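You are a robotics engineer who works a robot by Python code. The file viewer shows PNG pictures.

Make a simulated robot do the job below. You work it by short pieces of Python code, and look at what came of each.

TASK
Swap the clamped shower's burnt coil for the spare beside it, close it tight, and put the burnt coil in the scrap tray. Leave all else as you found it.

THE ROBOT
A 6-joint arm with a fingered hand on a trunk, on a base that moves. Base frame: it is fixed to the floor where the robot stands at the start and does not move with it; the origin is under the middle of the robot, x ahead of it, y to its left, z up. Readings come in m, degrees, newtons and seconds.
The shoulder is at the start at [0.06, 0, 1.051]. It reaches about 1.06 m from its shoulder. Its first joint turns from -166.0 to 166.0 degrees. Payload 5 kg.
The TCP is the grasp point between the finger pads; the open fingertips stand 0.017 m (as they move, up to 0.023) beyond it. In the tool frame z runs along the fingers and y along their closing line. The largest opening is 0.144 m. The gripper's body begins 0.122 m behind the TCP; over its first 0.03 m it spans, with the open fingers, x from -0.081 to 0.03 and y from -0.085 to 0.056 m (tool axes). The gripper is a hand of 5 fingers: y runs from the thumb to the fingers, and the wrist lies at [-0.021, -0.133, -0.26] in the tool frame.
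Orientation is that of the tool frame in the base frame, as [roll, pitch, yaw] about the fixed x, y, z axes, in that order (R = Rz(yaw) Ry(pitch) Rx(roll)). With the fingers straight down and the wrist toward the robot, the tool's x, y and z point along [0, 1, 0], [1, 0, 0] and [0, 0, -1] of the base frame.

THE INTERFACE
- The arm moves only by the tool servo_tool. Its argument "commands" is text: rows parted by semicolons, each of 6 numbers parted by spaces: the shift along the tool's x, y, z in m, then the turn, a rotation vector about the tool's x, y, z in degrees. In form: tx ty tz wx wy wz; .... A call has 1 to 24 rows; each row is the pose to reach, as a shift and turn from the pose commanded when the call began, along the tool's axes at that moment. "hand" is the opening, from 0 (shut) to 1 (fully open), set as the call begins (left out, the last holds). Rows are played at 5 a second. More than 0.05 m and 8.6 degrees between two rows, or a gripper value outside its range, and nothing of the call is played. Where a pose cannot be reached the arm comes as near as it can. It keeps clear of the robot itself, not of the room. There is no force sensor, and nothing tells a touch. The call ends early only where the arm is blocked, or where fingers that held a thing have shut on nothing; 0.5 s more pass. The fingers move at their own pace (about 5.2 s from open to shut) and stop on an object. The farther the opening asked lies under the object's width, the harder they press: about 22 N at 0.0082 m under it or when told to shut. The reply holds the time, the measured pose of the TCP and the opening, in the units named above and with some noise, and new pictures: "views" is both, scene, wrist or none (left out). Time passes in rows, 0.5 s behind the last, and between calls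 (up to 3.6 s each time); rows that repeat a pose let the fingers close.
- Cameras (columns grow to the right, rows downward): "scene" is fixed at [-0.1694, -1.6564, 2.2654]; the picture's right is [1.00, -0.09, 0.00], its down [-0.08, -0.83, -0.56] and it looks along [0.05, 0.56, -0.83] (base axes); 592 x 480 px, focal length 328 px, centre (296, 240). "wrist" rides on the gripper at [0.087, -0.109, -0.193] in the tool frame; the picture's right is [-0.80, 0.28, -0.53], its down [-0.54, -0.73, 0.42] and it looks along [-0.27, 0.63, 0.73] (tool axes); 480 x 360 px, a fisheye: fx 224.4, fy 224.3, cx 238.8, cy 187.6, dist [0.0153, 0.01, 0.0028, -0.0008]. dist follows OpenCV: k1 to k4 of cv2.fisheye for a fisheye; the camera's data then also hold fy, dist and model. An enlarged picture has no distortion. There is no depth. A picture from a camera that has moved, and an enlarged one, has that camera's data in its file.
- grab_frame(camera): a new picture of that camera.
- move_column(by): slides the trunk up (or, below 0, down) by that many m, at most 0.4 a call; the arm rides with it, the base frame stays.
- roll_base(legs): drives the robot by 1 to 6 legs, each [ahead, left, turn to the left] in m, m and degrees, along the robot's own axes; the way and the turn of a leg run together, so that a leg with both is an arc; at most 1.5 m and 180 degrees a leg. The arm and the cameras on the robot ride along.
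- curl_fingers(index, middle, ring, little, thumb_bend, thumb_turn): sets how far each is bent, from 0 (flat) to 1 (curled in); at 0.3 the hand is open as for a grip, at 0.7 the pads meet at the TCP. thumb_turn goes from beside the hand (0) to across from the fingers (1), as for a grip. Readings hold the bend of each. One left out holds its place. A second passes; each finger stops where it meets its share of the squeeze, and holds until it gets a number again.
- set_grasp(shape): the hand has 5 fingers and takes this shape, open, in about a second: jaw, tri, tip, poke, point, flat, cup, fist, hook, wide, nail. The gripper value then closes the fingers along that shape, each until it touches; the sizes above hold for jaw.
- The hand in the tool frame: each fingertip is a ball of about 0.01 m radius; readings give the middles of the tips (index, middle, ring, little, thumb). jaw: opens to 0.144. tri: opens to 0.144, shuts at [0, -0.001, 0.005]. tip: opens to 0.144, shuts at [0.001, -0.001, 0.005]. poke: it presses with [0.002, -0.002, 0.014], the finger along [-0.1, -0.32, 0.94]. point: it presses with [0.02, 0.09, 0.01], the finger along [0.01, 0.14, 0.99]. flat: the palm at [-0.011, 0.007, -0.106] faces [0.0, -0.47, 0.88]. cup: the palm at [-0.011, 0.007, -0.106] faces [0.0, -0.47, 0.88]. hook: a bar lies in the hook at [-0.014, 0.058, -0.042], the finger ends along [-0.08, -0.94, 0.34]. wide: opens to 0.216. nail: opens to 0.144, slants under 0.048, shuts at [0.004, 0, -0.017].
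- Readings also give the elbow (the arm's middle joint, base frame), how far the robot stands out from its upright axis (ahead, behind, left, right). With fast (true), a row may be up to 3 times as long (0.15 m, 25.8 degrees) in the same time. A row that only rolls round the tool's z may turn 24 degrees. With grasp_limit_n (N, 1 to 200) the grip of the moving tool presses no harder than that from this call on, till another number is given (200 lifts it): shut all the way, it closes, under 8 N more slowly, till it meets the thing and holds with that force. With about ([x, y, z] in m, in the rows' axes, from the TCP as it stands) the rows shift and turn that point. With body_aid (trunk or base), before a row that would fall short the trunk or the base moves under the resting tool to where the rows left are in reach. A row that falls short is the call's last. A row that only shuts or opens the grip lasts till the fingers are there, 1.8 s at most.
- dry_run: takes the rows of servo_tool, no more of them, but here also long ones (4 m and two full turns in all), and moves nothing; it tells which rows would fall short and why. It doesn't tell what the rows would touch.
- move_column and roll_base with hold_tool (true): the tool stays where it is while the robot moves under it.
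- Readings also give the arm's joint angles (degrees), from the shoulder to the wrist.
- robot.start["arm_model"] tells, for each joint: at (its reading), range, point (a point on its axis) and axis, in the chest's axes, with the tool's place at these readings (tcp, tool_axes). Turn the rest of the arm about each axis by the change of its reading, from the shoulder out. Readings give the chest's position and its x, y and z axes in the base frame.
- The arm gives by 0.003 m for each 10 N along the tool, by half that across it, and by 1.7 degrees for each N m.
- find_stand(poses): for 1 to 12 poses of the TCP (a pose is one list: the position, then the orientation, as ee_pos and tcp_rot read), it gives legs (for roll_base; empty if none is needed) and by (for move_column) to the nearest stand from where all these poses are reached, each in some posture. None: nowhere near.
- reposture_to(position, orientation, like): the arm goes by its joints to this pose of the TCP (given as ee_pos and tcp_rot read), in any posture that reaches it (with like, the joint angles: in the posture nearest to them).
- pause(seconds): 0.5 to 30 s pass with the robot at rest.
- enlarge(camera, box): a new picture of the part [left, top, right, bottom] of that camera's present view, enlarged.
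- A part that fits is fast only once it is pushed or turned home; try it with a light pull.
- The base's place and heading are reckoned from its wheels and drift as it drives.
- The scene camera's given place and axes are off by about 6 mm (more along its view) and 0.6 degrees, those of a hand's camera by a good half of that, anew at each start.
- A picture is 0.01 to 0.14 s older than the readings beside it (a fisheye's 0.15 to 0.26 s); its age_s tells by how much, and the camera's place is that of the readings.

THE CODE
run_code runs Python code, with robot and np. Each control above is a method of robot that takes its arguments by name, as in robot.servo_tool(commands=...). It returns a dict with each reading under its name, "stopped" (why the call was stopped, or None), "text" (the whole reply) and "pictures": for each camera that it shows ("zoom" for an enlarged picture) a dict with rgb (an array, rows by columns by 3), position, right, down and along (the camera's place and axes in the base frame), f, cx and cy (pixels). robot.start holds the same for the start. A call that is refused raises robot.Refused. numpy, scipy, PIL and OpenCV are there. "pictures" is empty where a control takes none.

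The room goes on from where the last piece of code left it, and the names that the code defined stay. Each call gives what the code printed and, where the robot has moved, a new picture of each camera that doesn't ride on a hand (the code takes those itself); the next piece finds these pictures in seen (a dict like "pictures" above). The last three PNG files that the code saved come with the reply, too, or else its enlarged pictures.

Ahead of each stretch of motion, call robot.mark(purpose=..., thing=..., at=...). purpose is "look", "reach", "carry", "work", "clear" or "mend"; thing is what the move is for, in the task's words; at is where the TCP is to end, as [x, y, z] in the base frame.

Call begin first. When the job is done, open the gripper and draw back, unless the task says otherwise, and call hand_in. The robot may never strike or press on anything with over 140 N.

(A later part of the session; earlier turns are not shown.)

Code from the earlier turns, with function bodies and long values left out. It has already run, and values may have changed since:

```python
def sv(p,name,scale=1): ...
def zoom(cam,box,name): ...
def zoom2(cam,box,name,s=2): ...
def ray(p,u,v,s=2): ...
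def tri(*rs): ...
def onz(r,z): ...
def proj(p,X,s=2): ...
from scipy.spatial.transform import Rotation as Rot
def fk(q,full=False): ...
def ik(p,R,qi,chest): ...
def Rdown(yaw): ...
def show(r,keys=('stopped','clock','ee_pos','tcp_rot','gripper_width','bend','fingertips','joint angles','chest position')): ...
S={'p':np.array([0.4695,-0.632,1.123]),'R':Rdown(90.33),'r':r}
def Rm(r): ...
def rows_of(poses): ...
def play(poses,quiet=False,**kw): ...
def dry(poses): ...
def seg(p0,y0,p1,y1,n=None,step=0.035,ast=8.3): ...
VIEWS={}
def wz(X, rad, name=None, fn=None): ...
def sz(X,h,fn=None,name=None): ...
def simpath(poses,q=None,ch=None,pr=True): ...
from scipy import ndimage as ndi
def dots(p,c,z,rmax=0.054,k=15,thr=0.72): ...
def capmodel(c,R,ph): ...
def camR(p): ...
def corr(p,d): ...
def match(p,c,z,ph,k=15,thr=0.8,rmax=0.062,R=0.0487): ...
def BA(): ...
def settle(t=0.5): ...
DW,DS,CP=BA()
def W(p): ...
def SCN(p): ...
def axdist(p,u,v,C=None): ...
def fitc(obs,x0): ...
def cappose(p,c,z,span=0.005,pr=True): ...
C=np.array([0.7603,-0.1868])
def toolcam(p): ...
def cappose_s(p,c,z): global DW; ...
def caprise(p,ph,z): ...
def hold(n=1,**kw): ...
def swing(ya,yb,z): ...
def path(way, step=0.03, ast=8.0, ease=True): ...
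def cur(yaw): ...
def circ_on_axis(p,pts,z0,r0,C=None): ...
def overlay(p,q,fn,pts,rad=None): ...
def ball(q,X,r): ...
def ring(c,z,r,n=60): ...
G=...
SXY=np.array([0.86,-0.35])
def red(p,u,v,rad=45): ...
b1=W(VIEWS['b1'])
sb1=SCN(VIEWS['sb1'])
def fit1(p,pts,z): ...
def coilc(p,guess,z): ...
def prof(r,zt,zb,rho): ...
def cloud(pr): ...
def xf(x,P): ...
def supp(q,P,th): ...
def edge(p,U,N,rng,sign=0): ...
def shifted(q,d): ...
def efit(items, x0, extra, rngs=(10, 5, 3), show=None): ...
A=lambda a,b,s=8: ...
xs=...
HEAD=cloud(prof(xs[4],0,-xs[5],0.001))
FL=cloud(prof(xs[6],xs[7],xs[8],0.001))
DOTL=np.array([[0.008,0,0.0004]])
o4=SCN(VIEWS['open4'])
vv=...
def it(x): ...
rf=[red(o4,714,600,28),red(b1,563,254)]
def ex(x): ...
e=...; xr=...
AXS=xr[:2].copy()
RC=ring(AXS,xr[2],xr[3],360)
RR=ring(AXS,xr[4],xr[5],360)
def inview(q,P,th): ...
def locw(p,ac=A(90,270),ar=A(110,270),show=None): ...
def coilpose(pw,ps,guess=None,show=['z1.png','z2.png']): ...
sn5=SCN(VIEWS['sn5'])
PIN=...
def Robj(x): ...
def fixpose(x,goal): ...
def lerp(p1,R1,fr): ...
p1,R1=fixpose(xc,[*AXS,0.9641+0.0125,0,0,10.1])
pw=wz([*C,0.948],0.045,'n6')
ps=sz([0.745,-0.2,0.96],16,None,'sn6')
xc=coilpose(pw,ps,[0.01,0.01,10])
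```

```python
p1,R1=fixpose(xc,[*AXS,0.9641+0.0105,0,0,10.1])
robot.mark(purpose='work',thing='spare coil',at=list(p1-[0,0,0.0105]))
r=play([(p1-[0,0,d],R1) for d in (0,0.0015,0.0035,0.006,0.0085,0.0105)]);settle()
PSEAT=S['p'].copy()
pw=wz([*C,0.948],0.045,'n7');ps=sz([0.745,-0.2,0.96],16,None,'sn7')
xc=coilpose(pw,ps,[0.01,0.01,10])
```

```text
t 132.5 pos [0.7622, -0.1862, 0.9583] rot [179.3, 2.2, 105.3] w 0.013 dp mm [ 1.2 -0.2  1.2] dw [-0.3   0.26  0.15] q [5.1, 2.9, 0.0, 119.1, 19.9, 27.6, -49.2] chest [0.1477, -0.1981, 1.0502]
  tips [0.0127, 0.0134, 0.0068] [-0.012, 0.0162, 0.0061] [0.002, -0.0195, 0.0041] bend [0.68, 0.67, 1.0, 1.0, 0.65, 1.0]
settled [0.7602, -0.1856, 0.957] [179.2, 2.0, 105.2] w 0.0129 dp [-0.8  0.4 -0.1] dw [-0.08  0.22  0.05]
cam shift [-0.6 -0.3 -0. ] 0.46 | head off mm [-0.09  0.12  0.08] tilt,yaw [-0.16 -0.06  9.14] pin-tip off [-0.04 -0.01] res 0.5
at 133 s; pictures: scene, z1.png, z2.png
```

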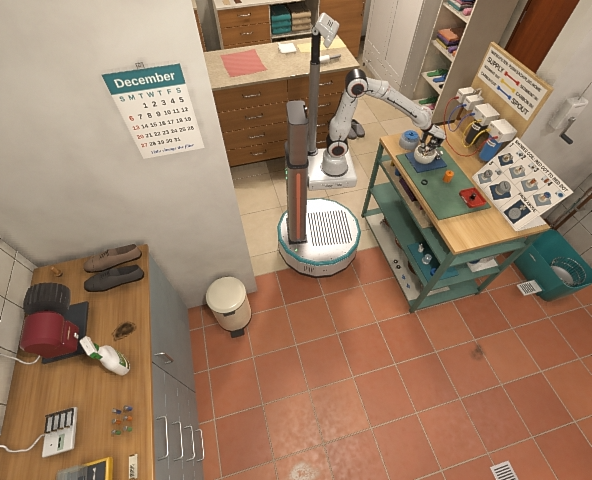

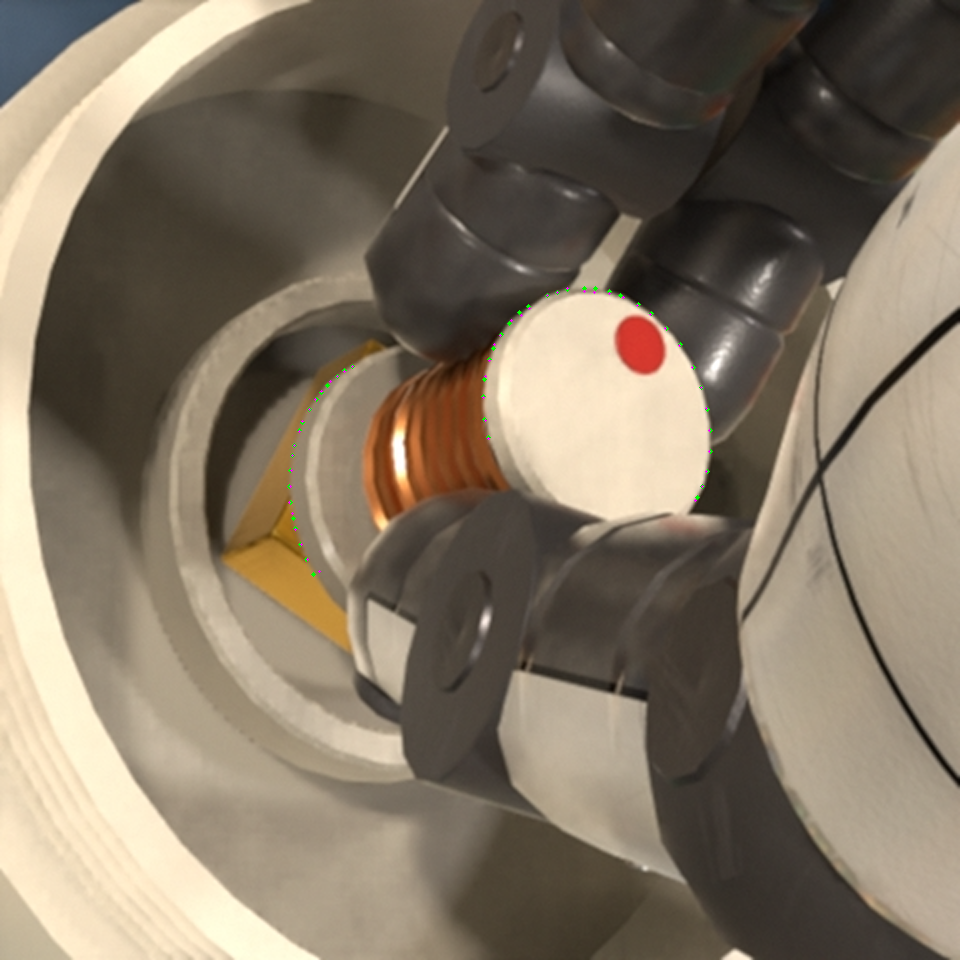

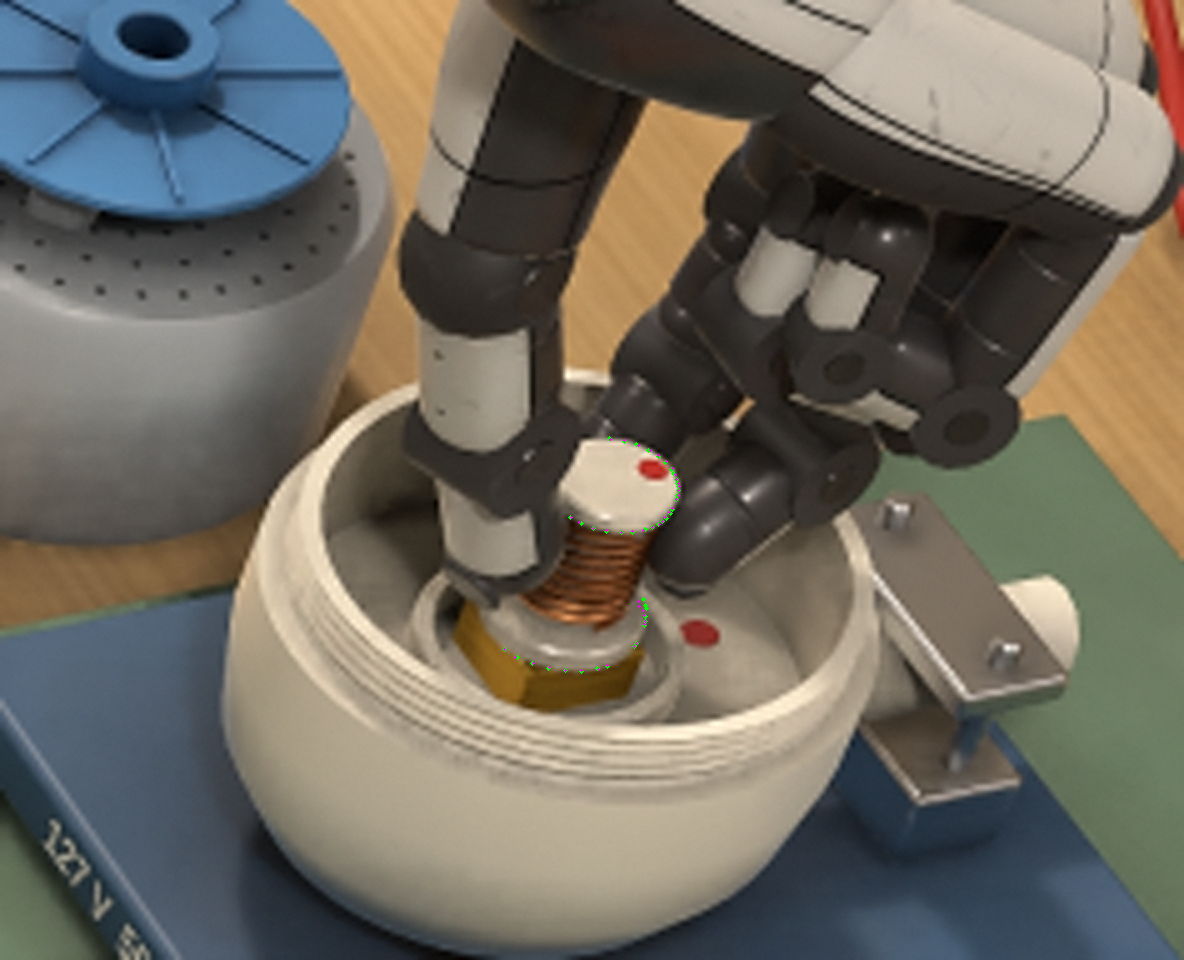

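```python
R1=S['R'].copy()
def sdot(): 
    ps=sz([0.745,-0.2,0.96],16);return np.round(red(ps,653,466,34),2)
print('old',np.round(red(sb1,653,466,34),2),'now',sdot())
r=play([(PSEAT-[0,0,d],R1) for d in (0.002,0.004,0.005)]);print('pressed',sdot())
r=play([(PSEAT+[0,0,d],R1) for d in (-0.002,0,0.0015)]);settle();print('pulled',sdot())
pw=wz([*C,0.948],0.045,'n8');ps=sz([0.745,-0.2,0.96],16,None,'sn8')
xc=coilpose(pw,ps,[0.01,0.01,10])
```

```text
old [652.83 469.04] now [652.87 468.92]
t 133.9 pos [0.7601, -0.1858, 0.9566] rot [178.9, 2.1, 105.2] w 0.0132 dp mm [-0.9  0.2  4.5] dw [-0.1  -0.1   0.06] q [5.3, 2.8, 0.0, 119.5, 21.1, 27.0, -50.0] chest [0.148, -0.1978, 1.0493]
  tips [0.0125, 0.0129, 0.0051] [-0.012, 0.016, 0.0052] [0.002, -0.0195, 0.0041] bend [0.68, 0.67, 1.0, 1.0, 0.65, 1.0]
pressed [652.84 469.09]
t 134.5 pos [0.7602, -0.1856, 0.957] rot [179.2, 2.1, 105.2] w 0.0131 dp mm [-0.8  0.4 -1.6] dw [-0.17  0.19  0.05] q [5.2, 2.8, 0.0, 119.3, 20.4, 27.3, -49.5] chest [0.1485, -0.198, 1.0491]
  tips [0.0132, 0.0118, 0.0046] [-0.012, 0.016, 0.0052] [0.002, -0.0195, 0.0041] bend [0.69, 0.67, 1.0, 1.0, 0.65, 1.0]
settled [0.7603, -0.1856, 0.957] [179.2, 2.1, 105.2] w 0.0131 dp [-0.7  0.4 -1.6] dw [-0.17  0.19  0.05]
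pulled [652.89 468.96]
cam shift [-0.6 -0.2 -0.1] 0.49 | head off mm [-0.14  0.06  0.04] tilt,yaw [-0.05 -0.29  9.86] pin-tip off [0.09 0.02] res 0.59
at 135 s; pictures: scene, z1.png, z2.png
```

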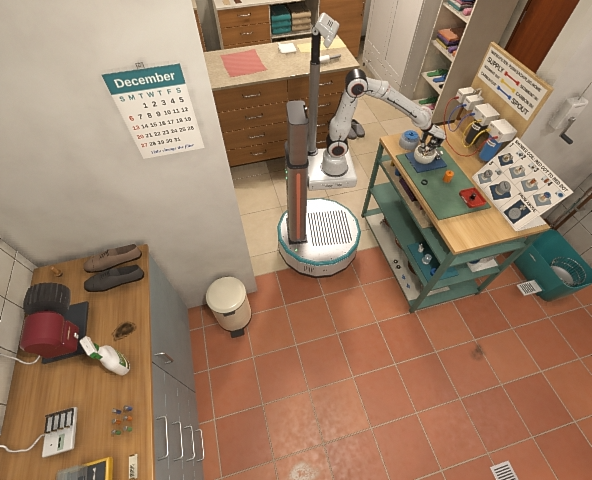

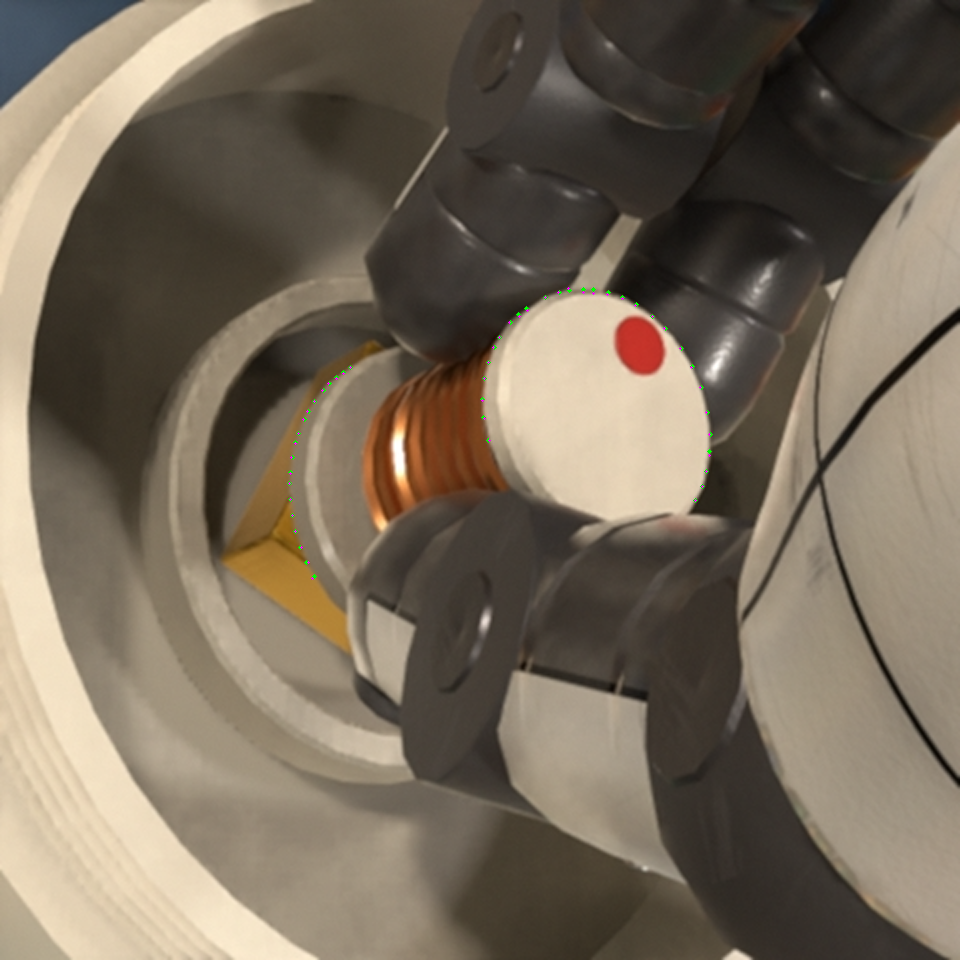

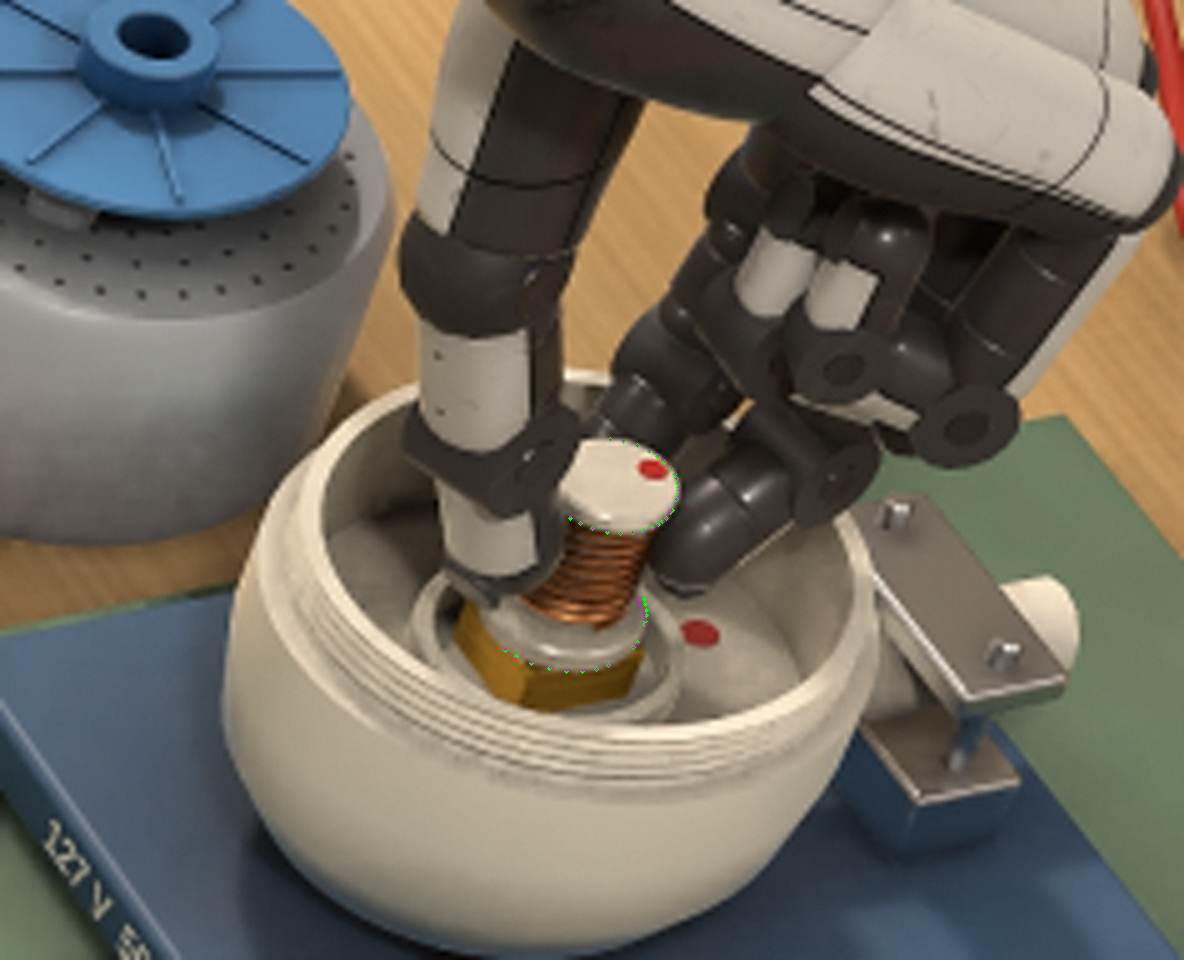

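```python
robot.mark(purpose='clear',thing='spare coil',at=[G[0],G[1],0.995])
r=play([(PSEAT,R1)]*4,hand=0.28)
if r['gripper_width']<0.034: settle(0.5)
if S['r']['gripper_width']>=0.034:
    r=play(lerp(np.array([*G,0.995]),Rdown(105),(0.2,0.55,1)))
    robot.mark(purpose='reach',thing='orange sleeve',at=[SXY[0],SXY[1],0.8995])
    P=path([cur(105),[0.785,-0.225,1.008,105],[0.835,-0.31,0.99,105],[*SXY,0.95,105],[*SXY,0.92,105],[*SXY,0.8995,105]],step=0.026)
    r=play(P,hand=0.45);settle()
    p=wz([*SXY,0.885],0.06,'f1','z1.png');print(toolcam(p)[0]);sz([0.745,-0.2,0.96],16,'z3.png','open5');print(sdot())
```

```text
t 136.3 pos [0.762, -0.1855, 0.9568] rot [179.1, 2.1, 105.2] w 0.0407 dp mm [ 1.   0.5 -0.3] dw [-0.15  0.1   0.06] q [5.1, 3.1, 0.0, 119.3, 20.6, 27.1, -49.5] chest [0.1485, -0.1989, 1.0498]
  tips [0.0132, 0.0305, 0.0051] [-0.0127, 0.03, 0.0059] [-0.0005, -0.0321, 0.0038] bend [0.59, 0.59, 0.98, 0.98, 0.58, 1.0]
t 137.5 pos [0.7598, -0.1865, 0.9952] rot [-179.9, 0.1, 105.2] w 0.0416 dp mm [-0.5  0.3  0.2] dw [-0.12  0.07  0.2 ] q [6.1, 1.2, 0.0, 115.3, 15.6, 35.6, -47.8] chest [0.1484, -0.1989, 1.0498]
  tips [0.0121, 0.0302, 0.0047] [-0.0127, 0.03, 0.0059] [0.0013, -0.0321, 0.004] bend [0.59, 0.59, 0.95, 0.96, 0.59, 1.0]
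t 140.3 pos [0.8615, -0.3504, 0.8989] rot [-179.8, 0.1, 105.3] w 0.0634 dp mm [ 1.5 -0.4 -0.6] dw [-0.15  0.17  0.3 ] q [21.6, 27.9, 0.0, 94.2, 30.4, 38.7, -76.0] chest [0.1485, -0.1989, 1.0506]
  tips [0.0129, 0.0422, 0.0056] [-0.0123, 0.0428, 0.0049] [-0.0004, -0.0426, 0.0038] bend [0.52, 0.52, 0.95, 0.96, 0.53, 1.0]
settled [0.8616, -0.3504, 0.8989] [-179.9, 0.1, 105.2] w 0.0634 dp [ 1.6 -0.4 -0.6] dw [-0.12  0.07  0.2 ]
[ 0.8605 -0.3498  0.8999]
[652.75 469.01]
at 141 s; pictures: scene, z1.png, z3.png
```

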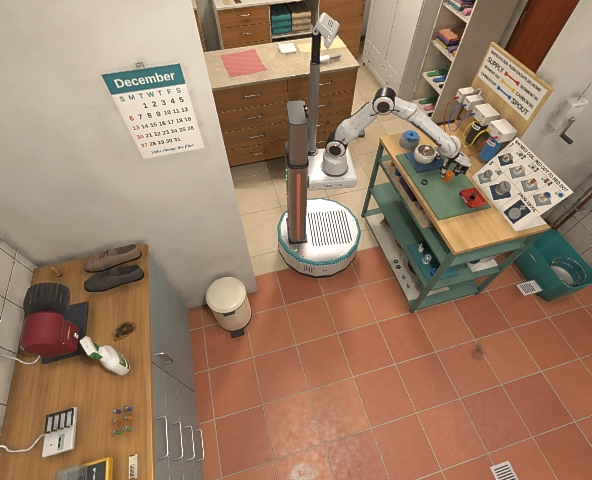

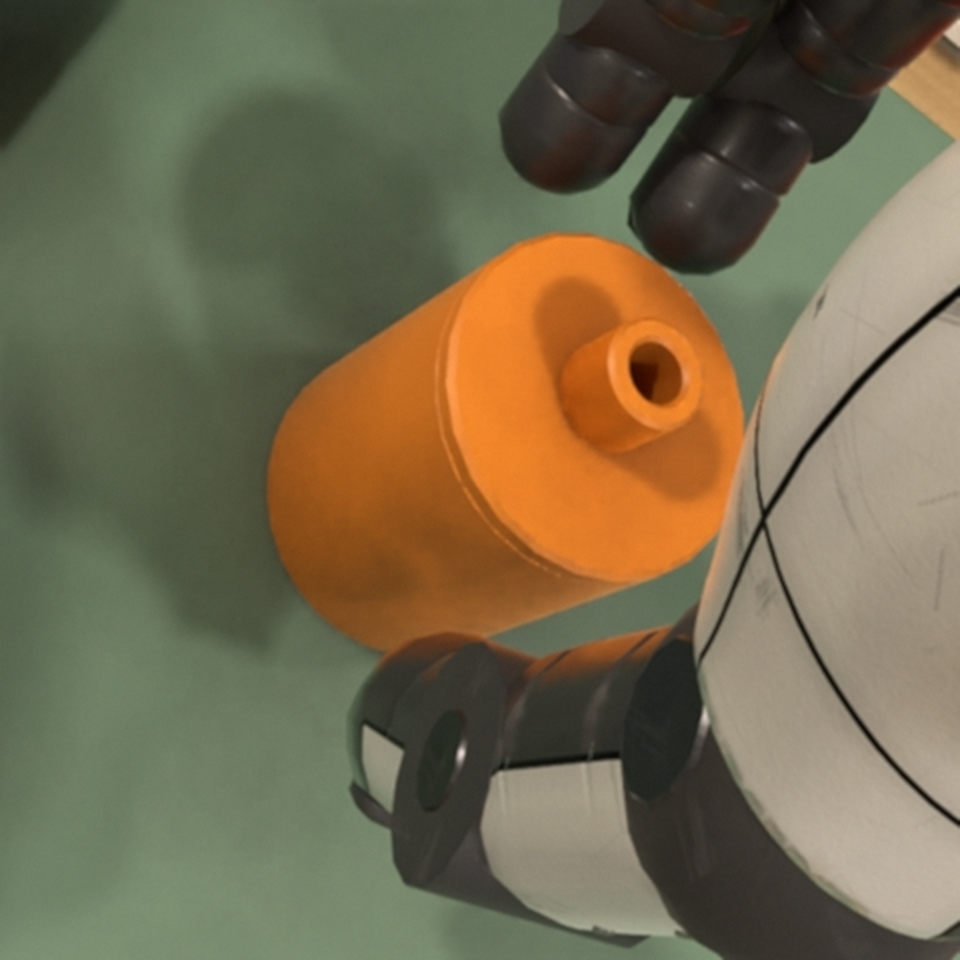

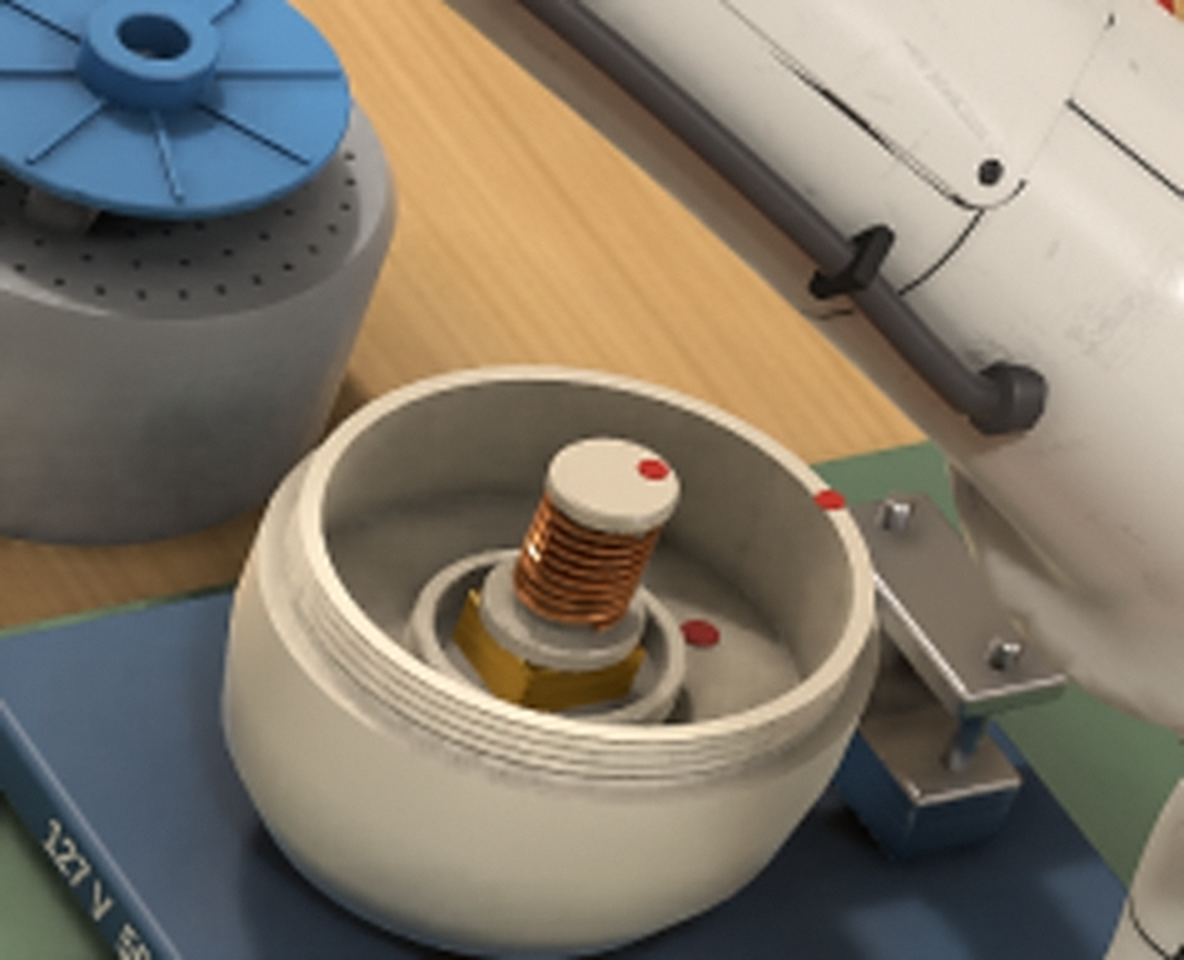

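```python
r=hold(1,hand=0.0,grasp_limit_n=16)
if r['gripper_width']>0.04: settle(0.5)
wz([*SXY,0.885],0.06,'f2')
if 0.03<S['r']['gripper_width']<0.04:
    robot.mark(purpose='carry',thing='orange sleeve',at=[G[0],G[1],0.965])
    P=path([cur(105),[*SXY,0.97,105],[0.83,-0.30,1.025,105],[0.785,-0.228,1.042,105],[G[0]+0.002,G[1]-0.003,1.036,105],[*G,1.024,105]])
    r=play(P)
    p=wz([*C,1.0],0.06,'f3','z3.png')
    im=p['rgb'].astype(float);org=((im[...,0]-im[...,2])>90)&(im[...,1]<0.7*im[...,0]);print('orange px',org.sum(),np.array(ndi.center_of_mass(org))*2,proj(W(p),toolcam(p)[0]+[0,0,-0.014])[0][::-1])
    if org.sum()>15000 and np.linalg.norm(np.array(ndi.center_of_mass(org))*2-proj(W(p),toolcam(p)[0]+[0,0,-0.014])[0][::-1])<35:
        r=play([([*G,z],Rdown(105)) for z in (1.015,1.003,0.993,0.988)]);settle()
        p=wz([*C,0.96],0.06,'f4','z1.png');sz([0.745,-0.2,0.97],18,'z2.png','sf4');print(toolcam(p)[0])
```

```text
t 142.7 pos [0.8616, -0.3503, 0.899] rot [-179.9, 0.1, 105.2] w 0.0375 dp mm [ 1.6 -0.3 -0.5] dw [-0.12  0.07  0.2 ] q [21.6, 27.9, 0.0, 94.2, 30.5, 38.7, -76.1] chest [0.1485, -0.1988, 1.0506]
  tips [0.0122, 0.0288, 0.0056] [-0.0126, 0.0285, 0.0063] [0.001, -0.029, 0.0042] bend [0.59, 0.6, 0.98, 0.99, 0.6, 1.0]
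t 145.7 pos [0.7607, -0.1876, 1.0233] rot [-179.9, 0.2, 105.2] w 0.0372 dp mm [ 0.4 -0.8 -0.7] dw [-0.22  0.04  0.2 ] q [6.2, -0.4, 0.0, 112.7, 11.8, 40.1, -46.1] chest [0.1487, -0.1981, 1.051]
  tips [0.0128, 0.0293, 0.0043] [-0.0119, 0.0276, 0.0065] [0.0003, -0.0288, 0.0034] bend [0.6, 0.6, 1.0, 1.0, 0.6, 1.0]
orange px 34823 [406.4121 544.0372] [422.405  556.9387]
t 146.8 pos [0.76, -0.1871, 0.9895] rot [-179.9, 0.1, 105.2] w 0.0372 dp mm [-0.3 -0.3  1.5] dw [-0.12  0.07  0.2 ] q [6.3, 1.7, 0.0, 115.6, 16.4, 35.0, -48.5] chest [0.1488, -0.1981, 1.051]
  tips [0.0128, 0.0293, 0.0043] [-0.0119, 0.0276, 0.0065] [0.0003, -0.0288, 0.0034] bend [0.6, 0.6, 1.0, 1.0, 0.6, 1.0]
settled [0.7605, -0.1876, 0.9899] [-179.9, 0.2, 105.2] w 0.0372 dp [ 0.2 -0.8  1.9] dw [-0.22  0.04  0.2 ]
[ 0.76   -0.1875  0.9905]
at 147 s; pictures: scene, z3.png, z1.png, z2.png
```

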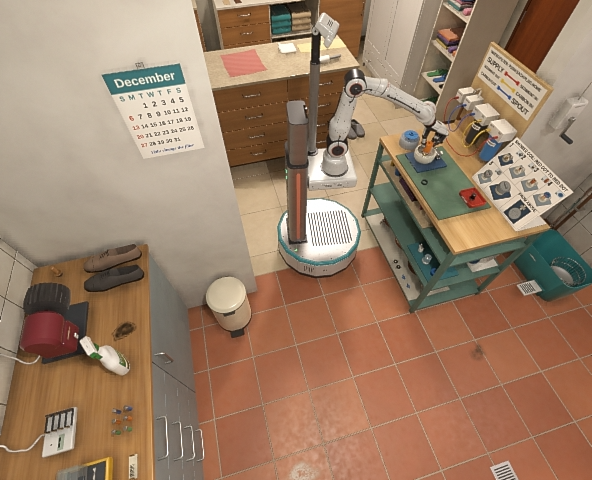

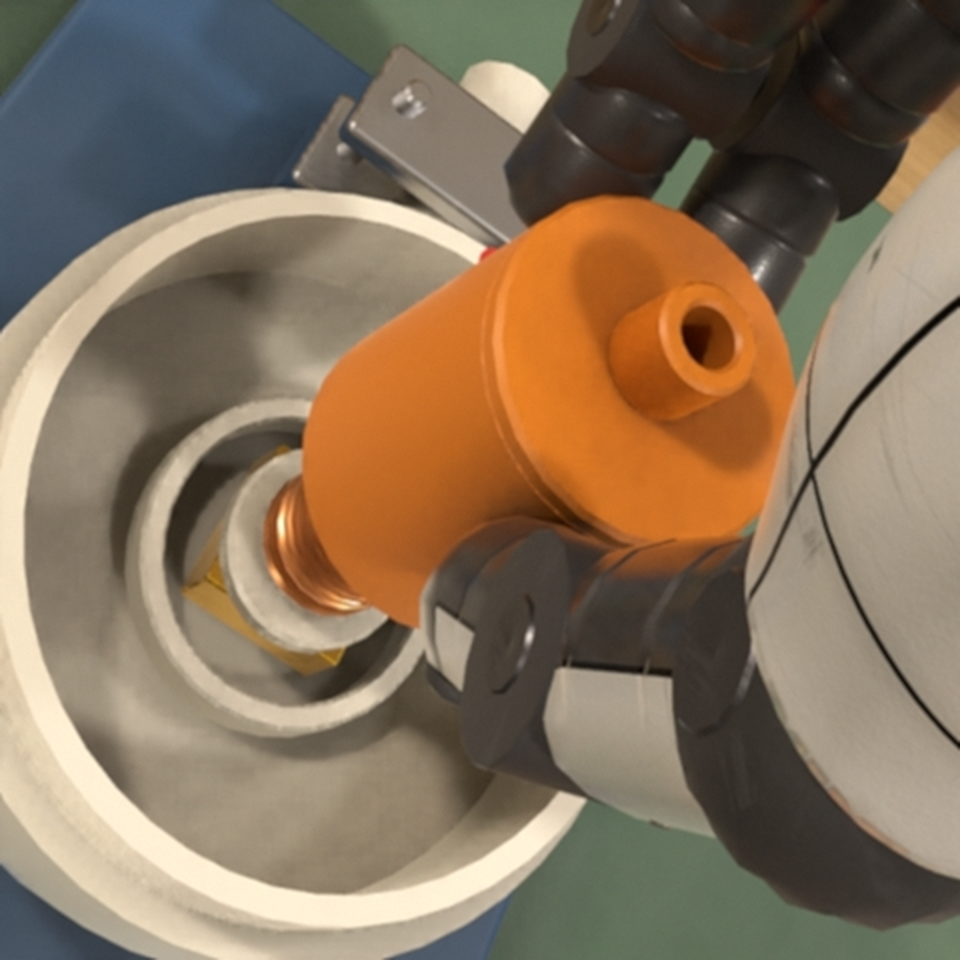

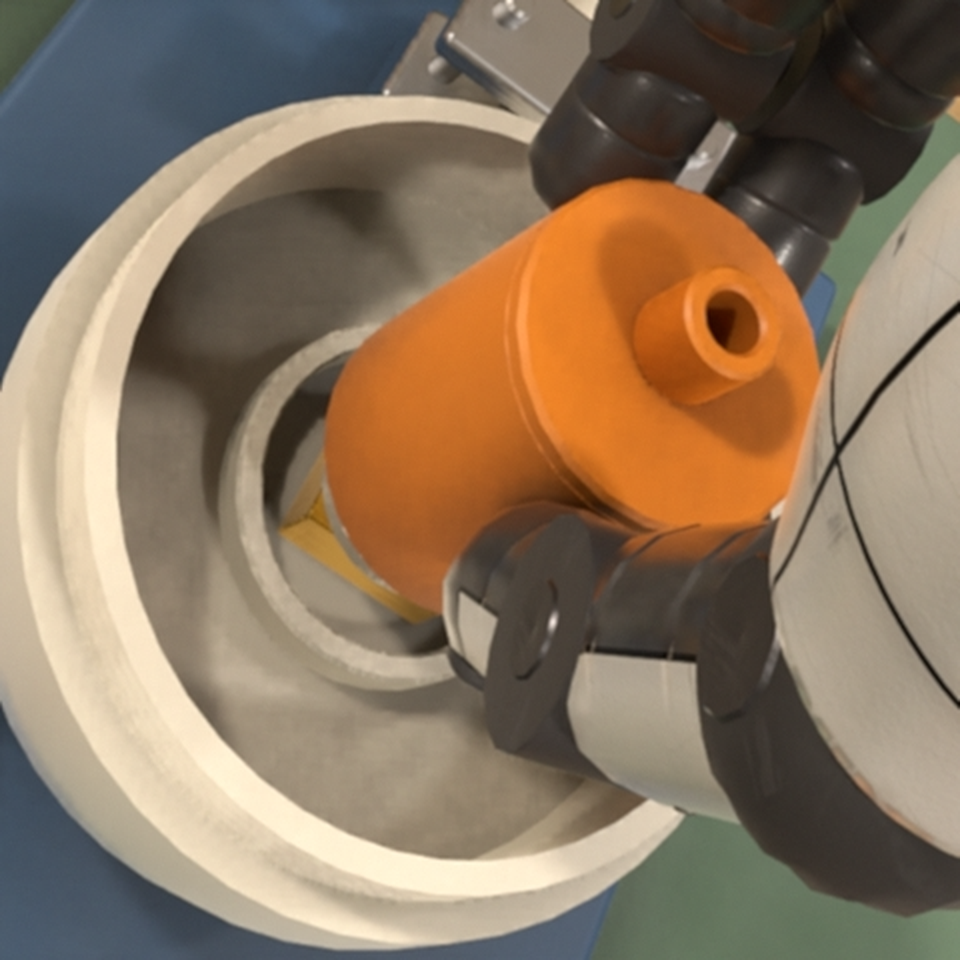

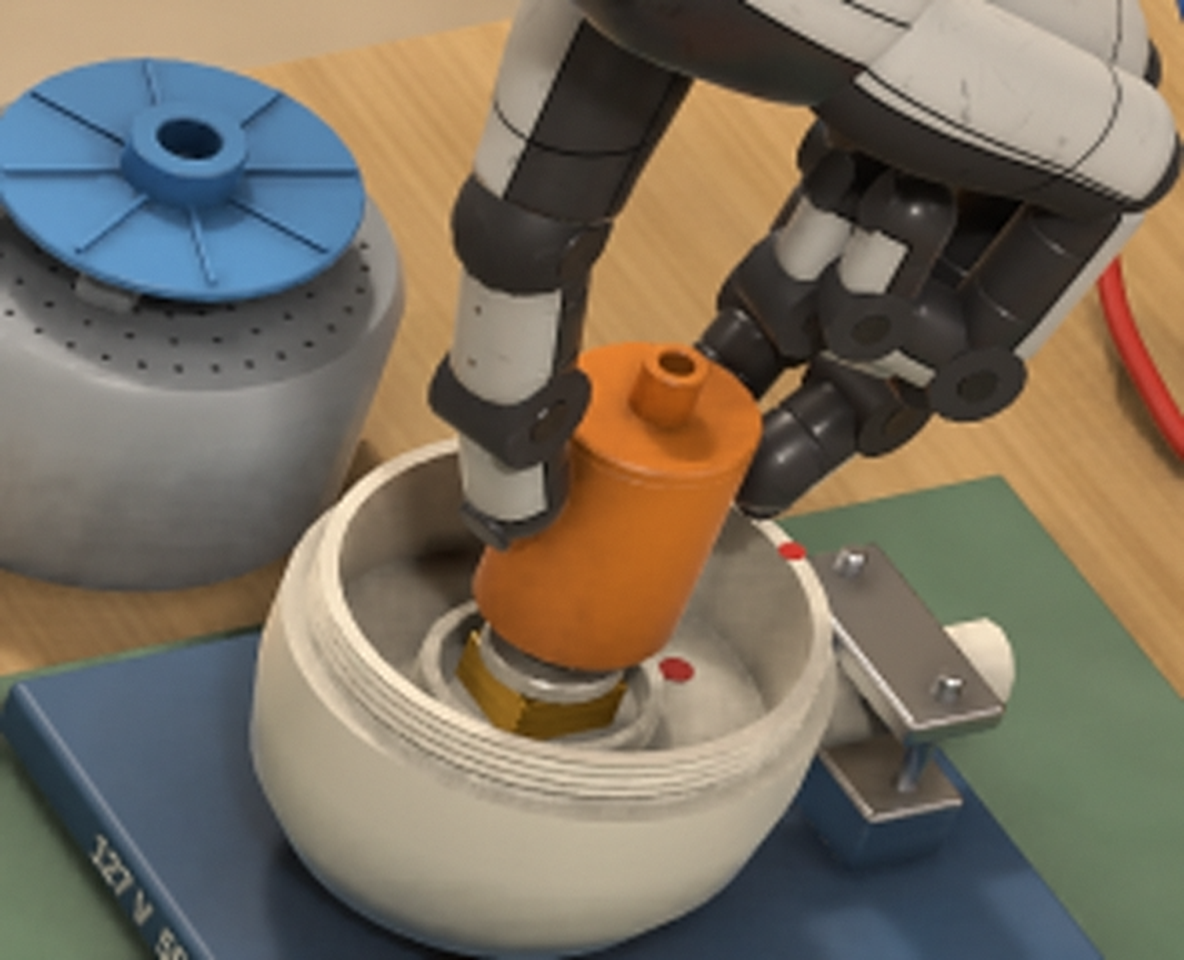

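```python
f1=W(VIEWS['f1']);se6=SCN(VIEWS['se6'])
X0=tri(ray(f1,657,372),ray(se6,666,380))[0]
f1=shifted(f1,X0-onz(ray(f1,657,372),X0[2]));se6=shifted(se6,X0-onz(ray(se6,666,380),X0[2]))
def it(x):
    B=cloud(prof(x[3],x[4],x[5],0.001))+x[:3];H=ring(x[:2],x[2],x[6],120);q=shifted(f1,x[7:10])
    return [(VIEWS['f1'],q,B,np.r_[A(115,360),A(30,70)],0),(VIEWS['f1'],q,H,A(0,360,15),1),(VIEWS['se6'],se6,B,np.r_[A(225,360),A(0,180)],0),(VIEWS['se6'],se6,H,A(0,360,15),1)]
xv,e=efit(it,np.r_[X0,0.0225,-0.0122,-0.0665,0.0042,1e-6,1e-6,1e-6],lambda x:x[7:10]/0.001,rngs=(10,5,3));print(xv,e)
SB=cloud(prof(xv[3],xv[4],xv[5],0.001));SH=ring((0,0),0,xv[6],120)
def sleevepose(pw,ps,guess=(0.01,0.01),bottom=True,show=['z1.png','z2.png'],top=None):
    q,sh,e0=locw(pw,ac=A(110,245));qs=SCN(ps);t,R=toolcam(pw)
    g=t+sh+R@S['stubloc'] if top is None else tri(ray(q,*top[0]),ray(qs,*top[1]))[0]
    def it(x):
        y=np.r_[x,0];B=xf(y,SB);H=xf(y,SH)
        return [(pw,q,B,A(120 if bottom else 244,335),0),(pw,q,H,A(0,360,15),1),(ps,qs,B,A(265,540 if bottom else 380),0),(ps,qs,H,A(0,360,15),1)]
    x,e=efit(it,np.r_[g,guess],lambda x:x[3:]*0.01,rngs=(12,7,3),show=show);x=np.r_[x,0];S['stubloc']=R.T@(x[:3]-t-sh)
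    tip=xf(x,np.array([[0,0,xv[5]]]))[0]
    print('cam shift',(sh*1e3).round(1),round(e0,2),'| top off mm',((x[:3]-[*AXS,0.9835])*1e3).round(2),'tilt',x[3:5].round(2),'bottom off',((tip[:2]-AXS)*1e3).round(2),'z',tip[2].round(4),'res',round(e,2))
    return x
print('as found:');xs0=sleevepose(VIEWS['e1'],VIEWS['se1'],bottom=False,top=((595,404),(628,463)),show=None)
xl=sleevepose(VIEWS['f4'],VIEWS['sf4'],top=((734,321),(677,364)))
```

```text
[ 0.8588 -0.3502  0.9195  0.0224 -0.0116 -0.0662  0.0039  0.0002  0.0002  0.0005] 0.4732272667958606
as found:
cam shift [-0.8  0.8 -0.6] 0.4 | top off mm [-0.08 -0.02 -0.66] tilt [-0.49 -0.37] bottom off [ 0.35 -0.59] z 0.9166 res 0.58
cam shift [-1.1 -0.2 -0.2] 0.08 | top off mm [ 1.85  0.   26.2 ] tilt [0.46 0.8 ] bottom off [0.92 0.53] z 0.9435 res 0.59
at 147 s; pictures: z1.png, z2.png
```

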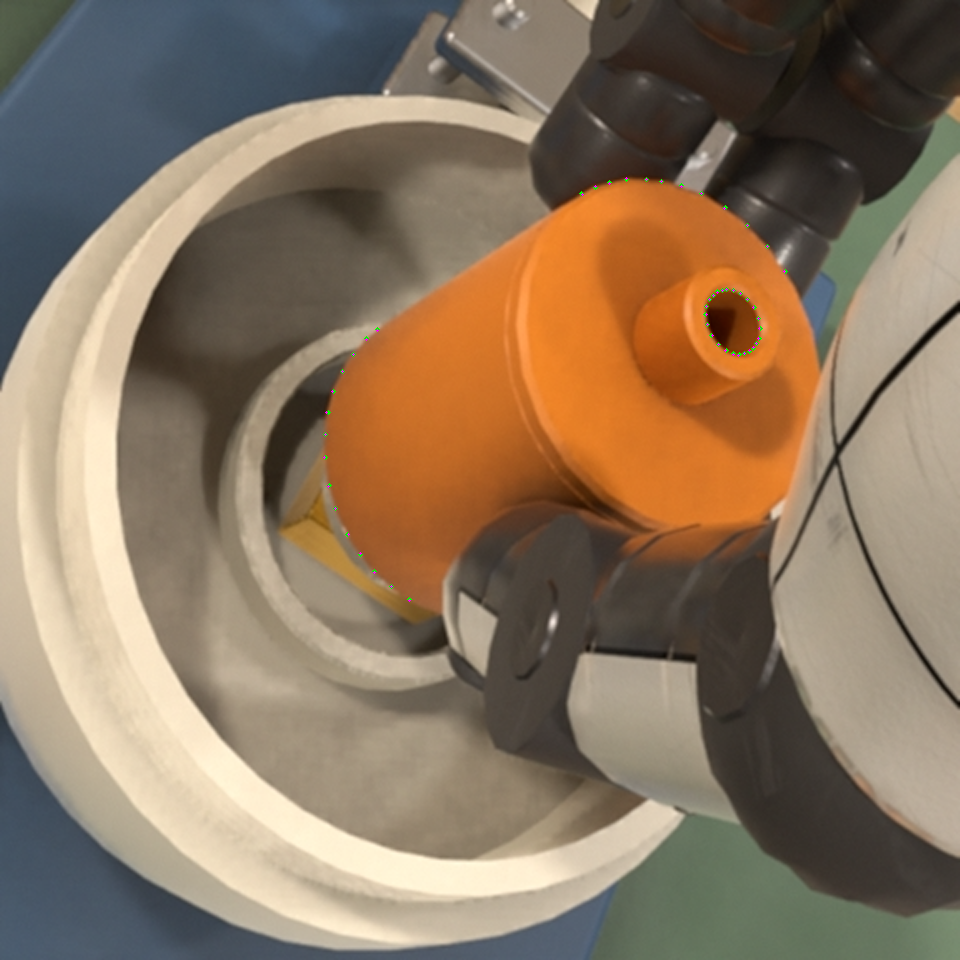

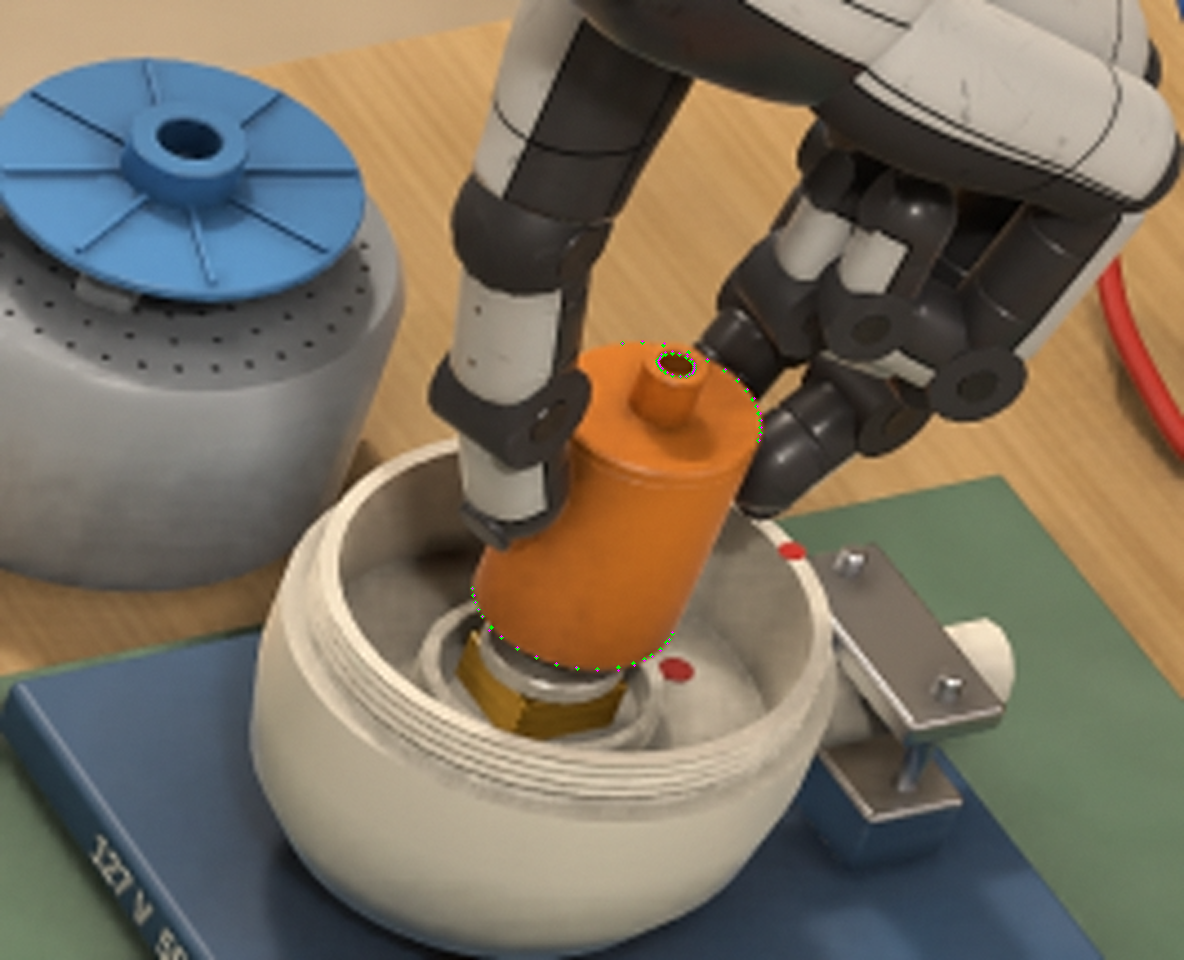

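```python
ZS=xs0[2]
p1,R1=fixpose(xl,[*AXS,ZS+0.0105,0,0,0])
r=play([(p1+[0,0,d],R1) for d in (0.012,0.006,0.002,0)]);settle()
pw=wz([*C,0.955],0.06,'f5');ps=sz([0.745,-0.2,0.97],18,None,'sf5');xl=sleevepose(pw,ps)
```

```text
t 148.6 pos [0.7589, -0.1876, 0.9717] rot [179.6, 0.9, 105.2] w 0.0372 dp mm [ 0.1 -0.6  0.1] dw [-0.31  0.18  0.2 ] q [6.0, 2.1, 0.0, 118.0, 19.3, 30.9, -49.8] chest [0.1488, -0.1981, 1.051]
  tips [0.0128, 0.0293, 0.0043] [-0.0119, 0.0276, 0.0065] [0.0003, -0.0288, 0.0034] bend [0.6, 0.6, 1.0, 1.0, 0.6, 1.0]
settled [0.7587, -0.1871, 0.9718] [179.5, 0.9, 105.2] w 0.0372 dp [-0.1 -0.1  0.2] dw [-0.28  0.09  0.2 ]
cam shift [-1.1 -0.3  0.6] 0.46 | top off mm [-0.54  0.69  7.74] tilt [0.39 0.76] bottom off [-1.42  1.14] z 0.925 res 0.79
at 149 s; pictures: scene, z1.png, z2.png
```

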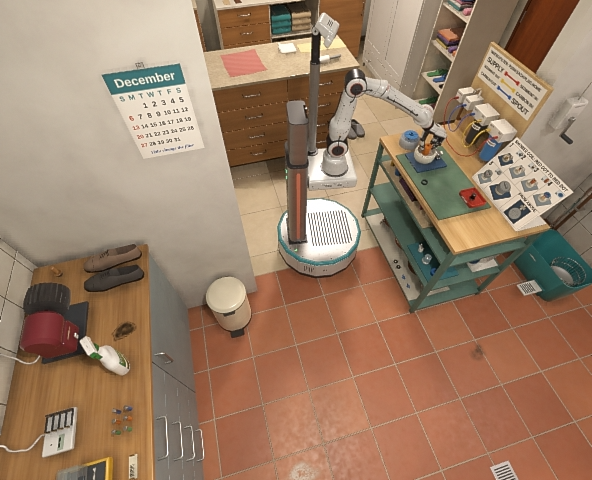

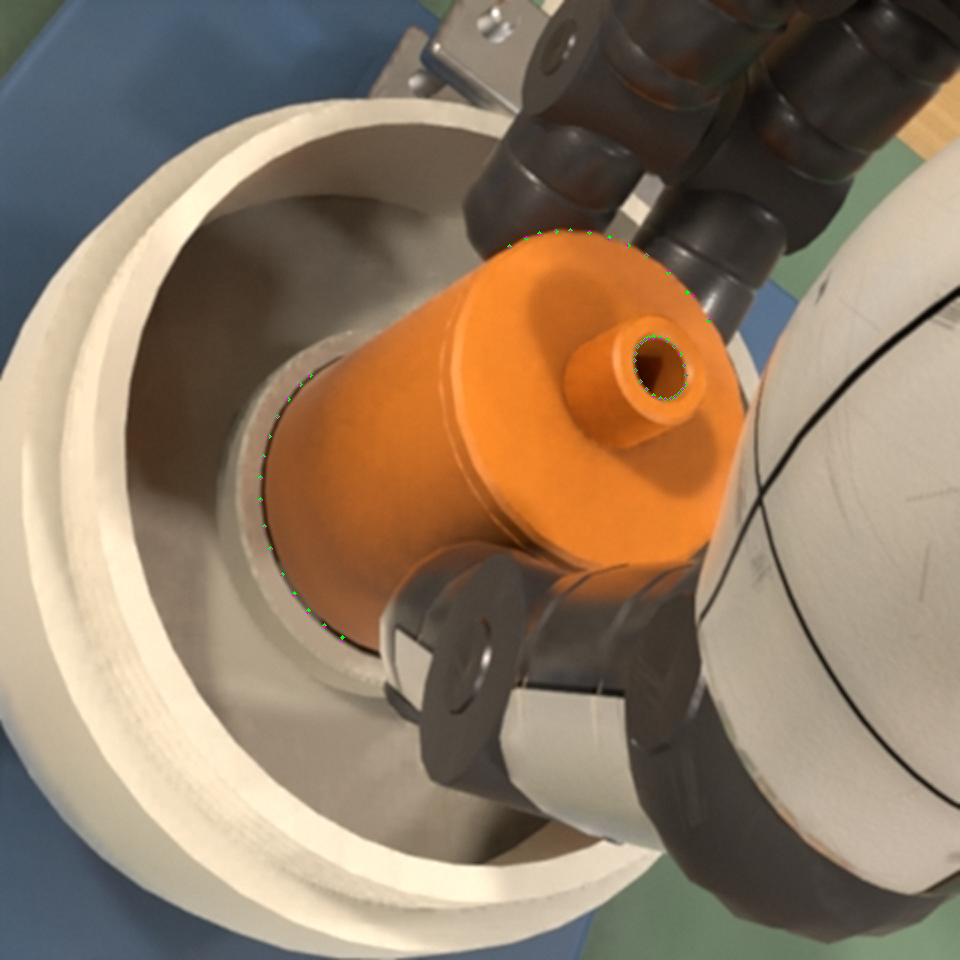

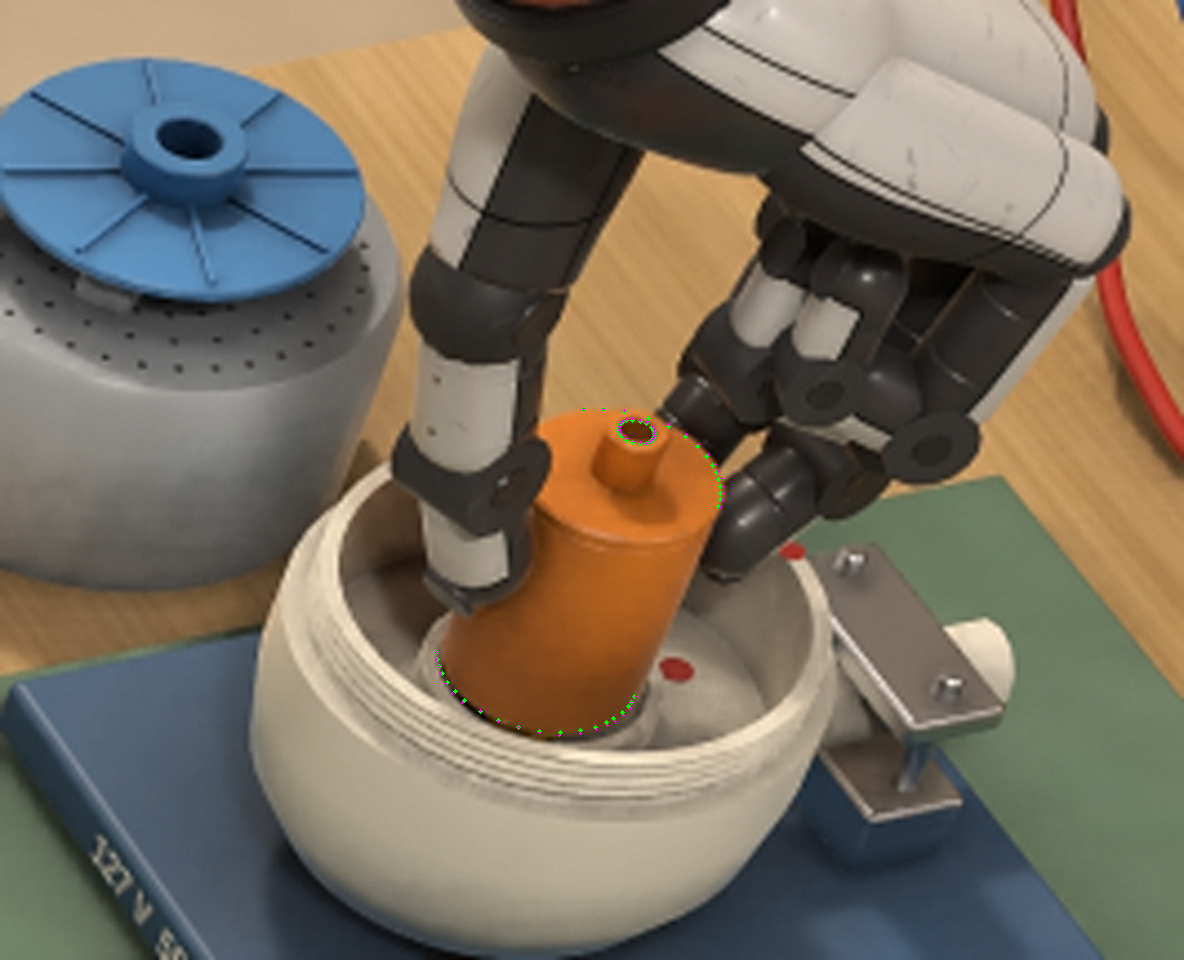

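```python
def chroma(p,a,b):
    q=dict(p);im=p['rgb'].astype(float);c=np.clip(im[...,a]-1.2*im[...,b]+30,0,255).astype(np.uint8);q['rgb']=np.dstack([c]*3);return q
def sleevepose(pw,ps,guess=(0.01,0.01),bottom=True,show=['z1.png','z2.png'],top=None):
    q,sh,e0=locw(pw,ac=A(110,245));qs=SCN(ps);t,R=toolcam(pw);cw=chroma(pw,0,2);cs=chroma(ps,0,2)
    g=t+sh+R@S['stubloc'] if top is None else tri(ray(q,*top[0]),ray(qs,*top[1]))[0]
    def it(x):
        y=np.r_[x,0];B=xf(y,SB);H=xf(y,SH)
        return [(cw,q,B,A(120 if bottom else 244,335),-1),(cw,q,H,A(0,360,15),1),(cs,qs,B,A(265,540 if bottom else 380),-1),(cs,qs,H,A(0,360,15),1)]
    x,e=efit(it,np.r_[g,guess],lambda x:x[3:]*0.01,rngs=(12,7,3),show=show);x=np.r_[x,0];S['stubloc']=R.T@(x[:3]-t-sh)
    tip=xf(x,np.array([[0,0,xv[5]]]))[0]
    print('cam shift',(sh*1e3).round(1),round(e0,2),'| top off mm',((x[:3]-[*AXS,ZS])*1e3).round(2),'tilt',x[3:5].round(2),'bottom off',((tip[:2]-AXS)*1e3).round(2),'z',tip[2].round(4),'res',round(e,2))
    return x
xl=sleevepose(pw,ps)
```

```text
cam shift [-1.1 -0.3  0.6] 0.46 | top off mm [-0.5   0.75  8.63] tilt [-0.38  0.34] bottom off [-0.9   0.31] z 0.9252 res 0.96
at 149 s; pictures: z1.png, z2.png
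```

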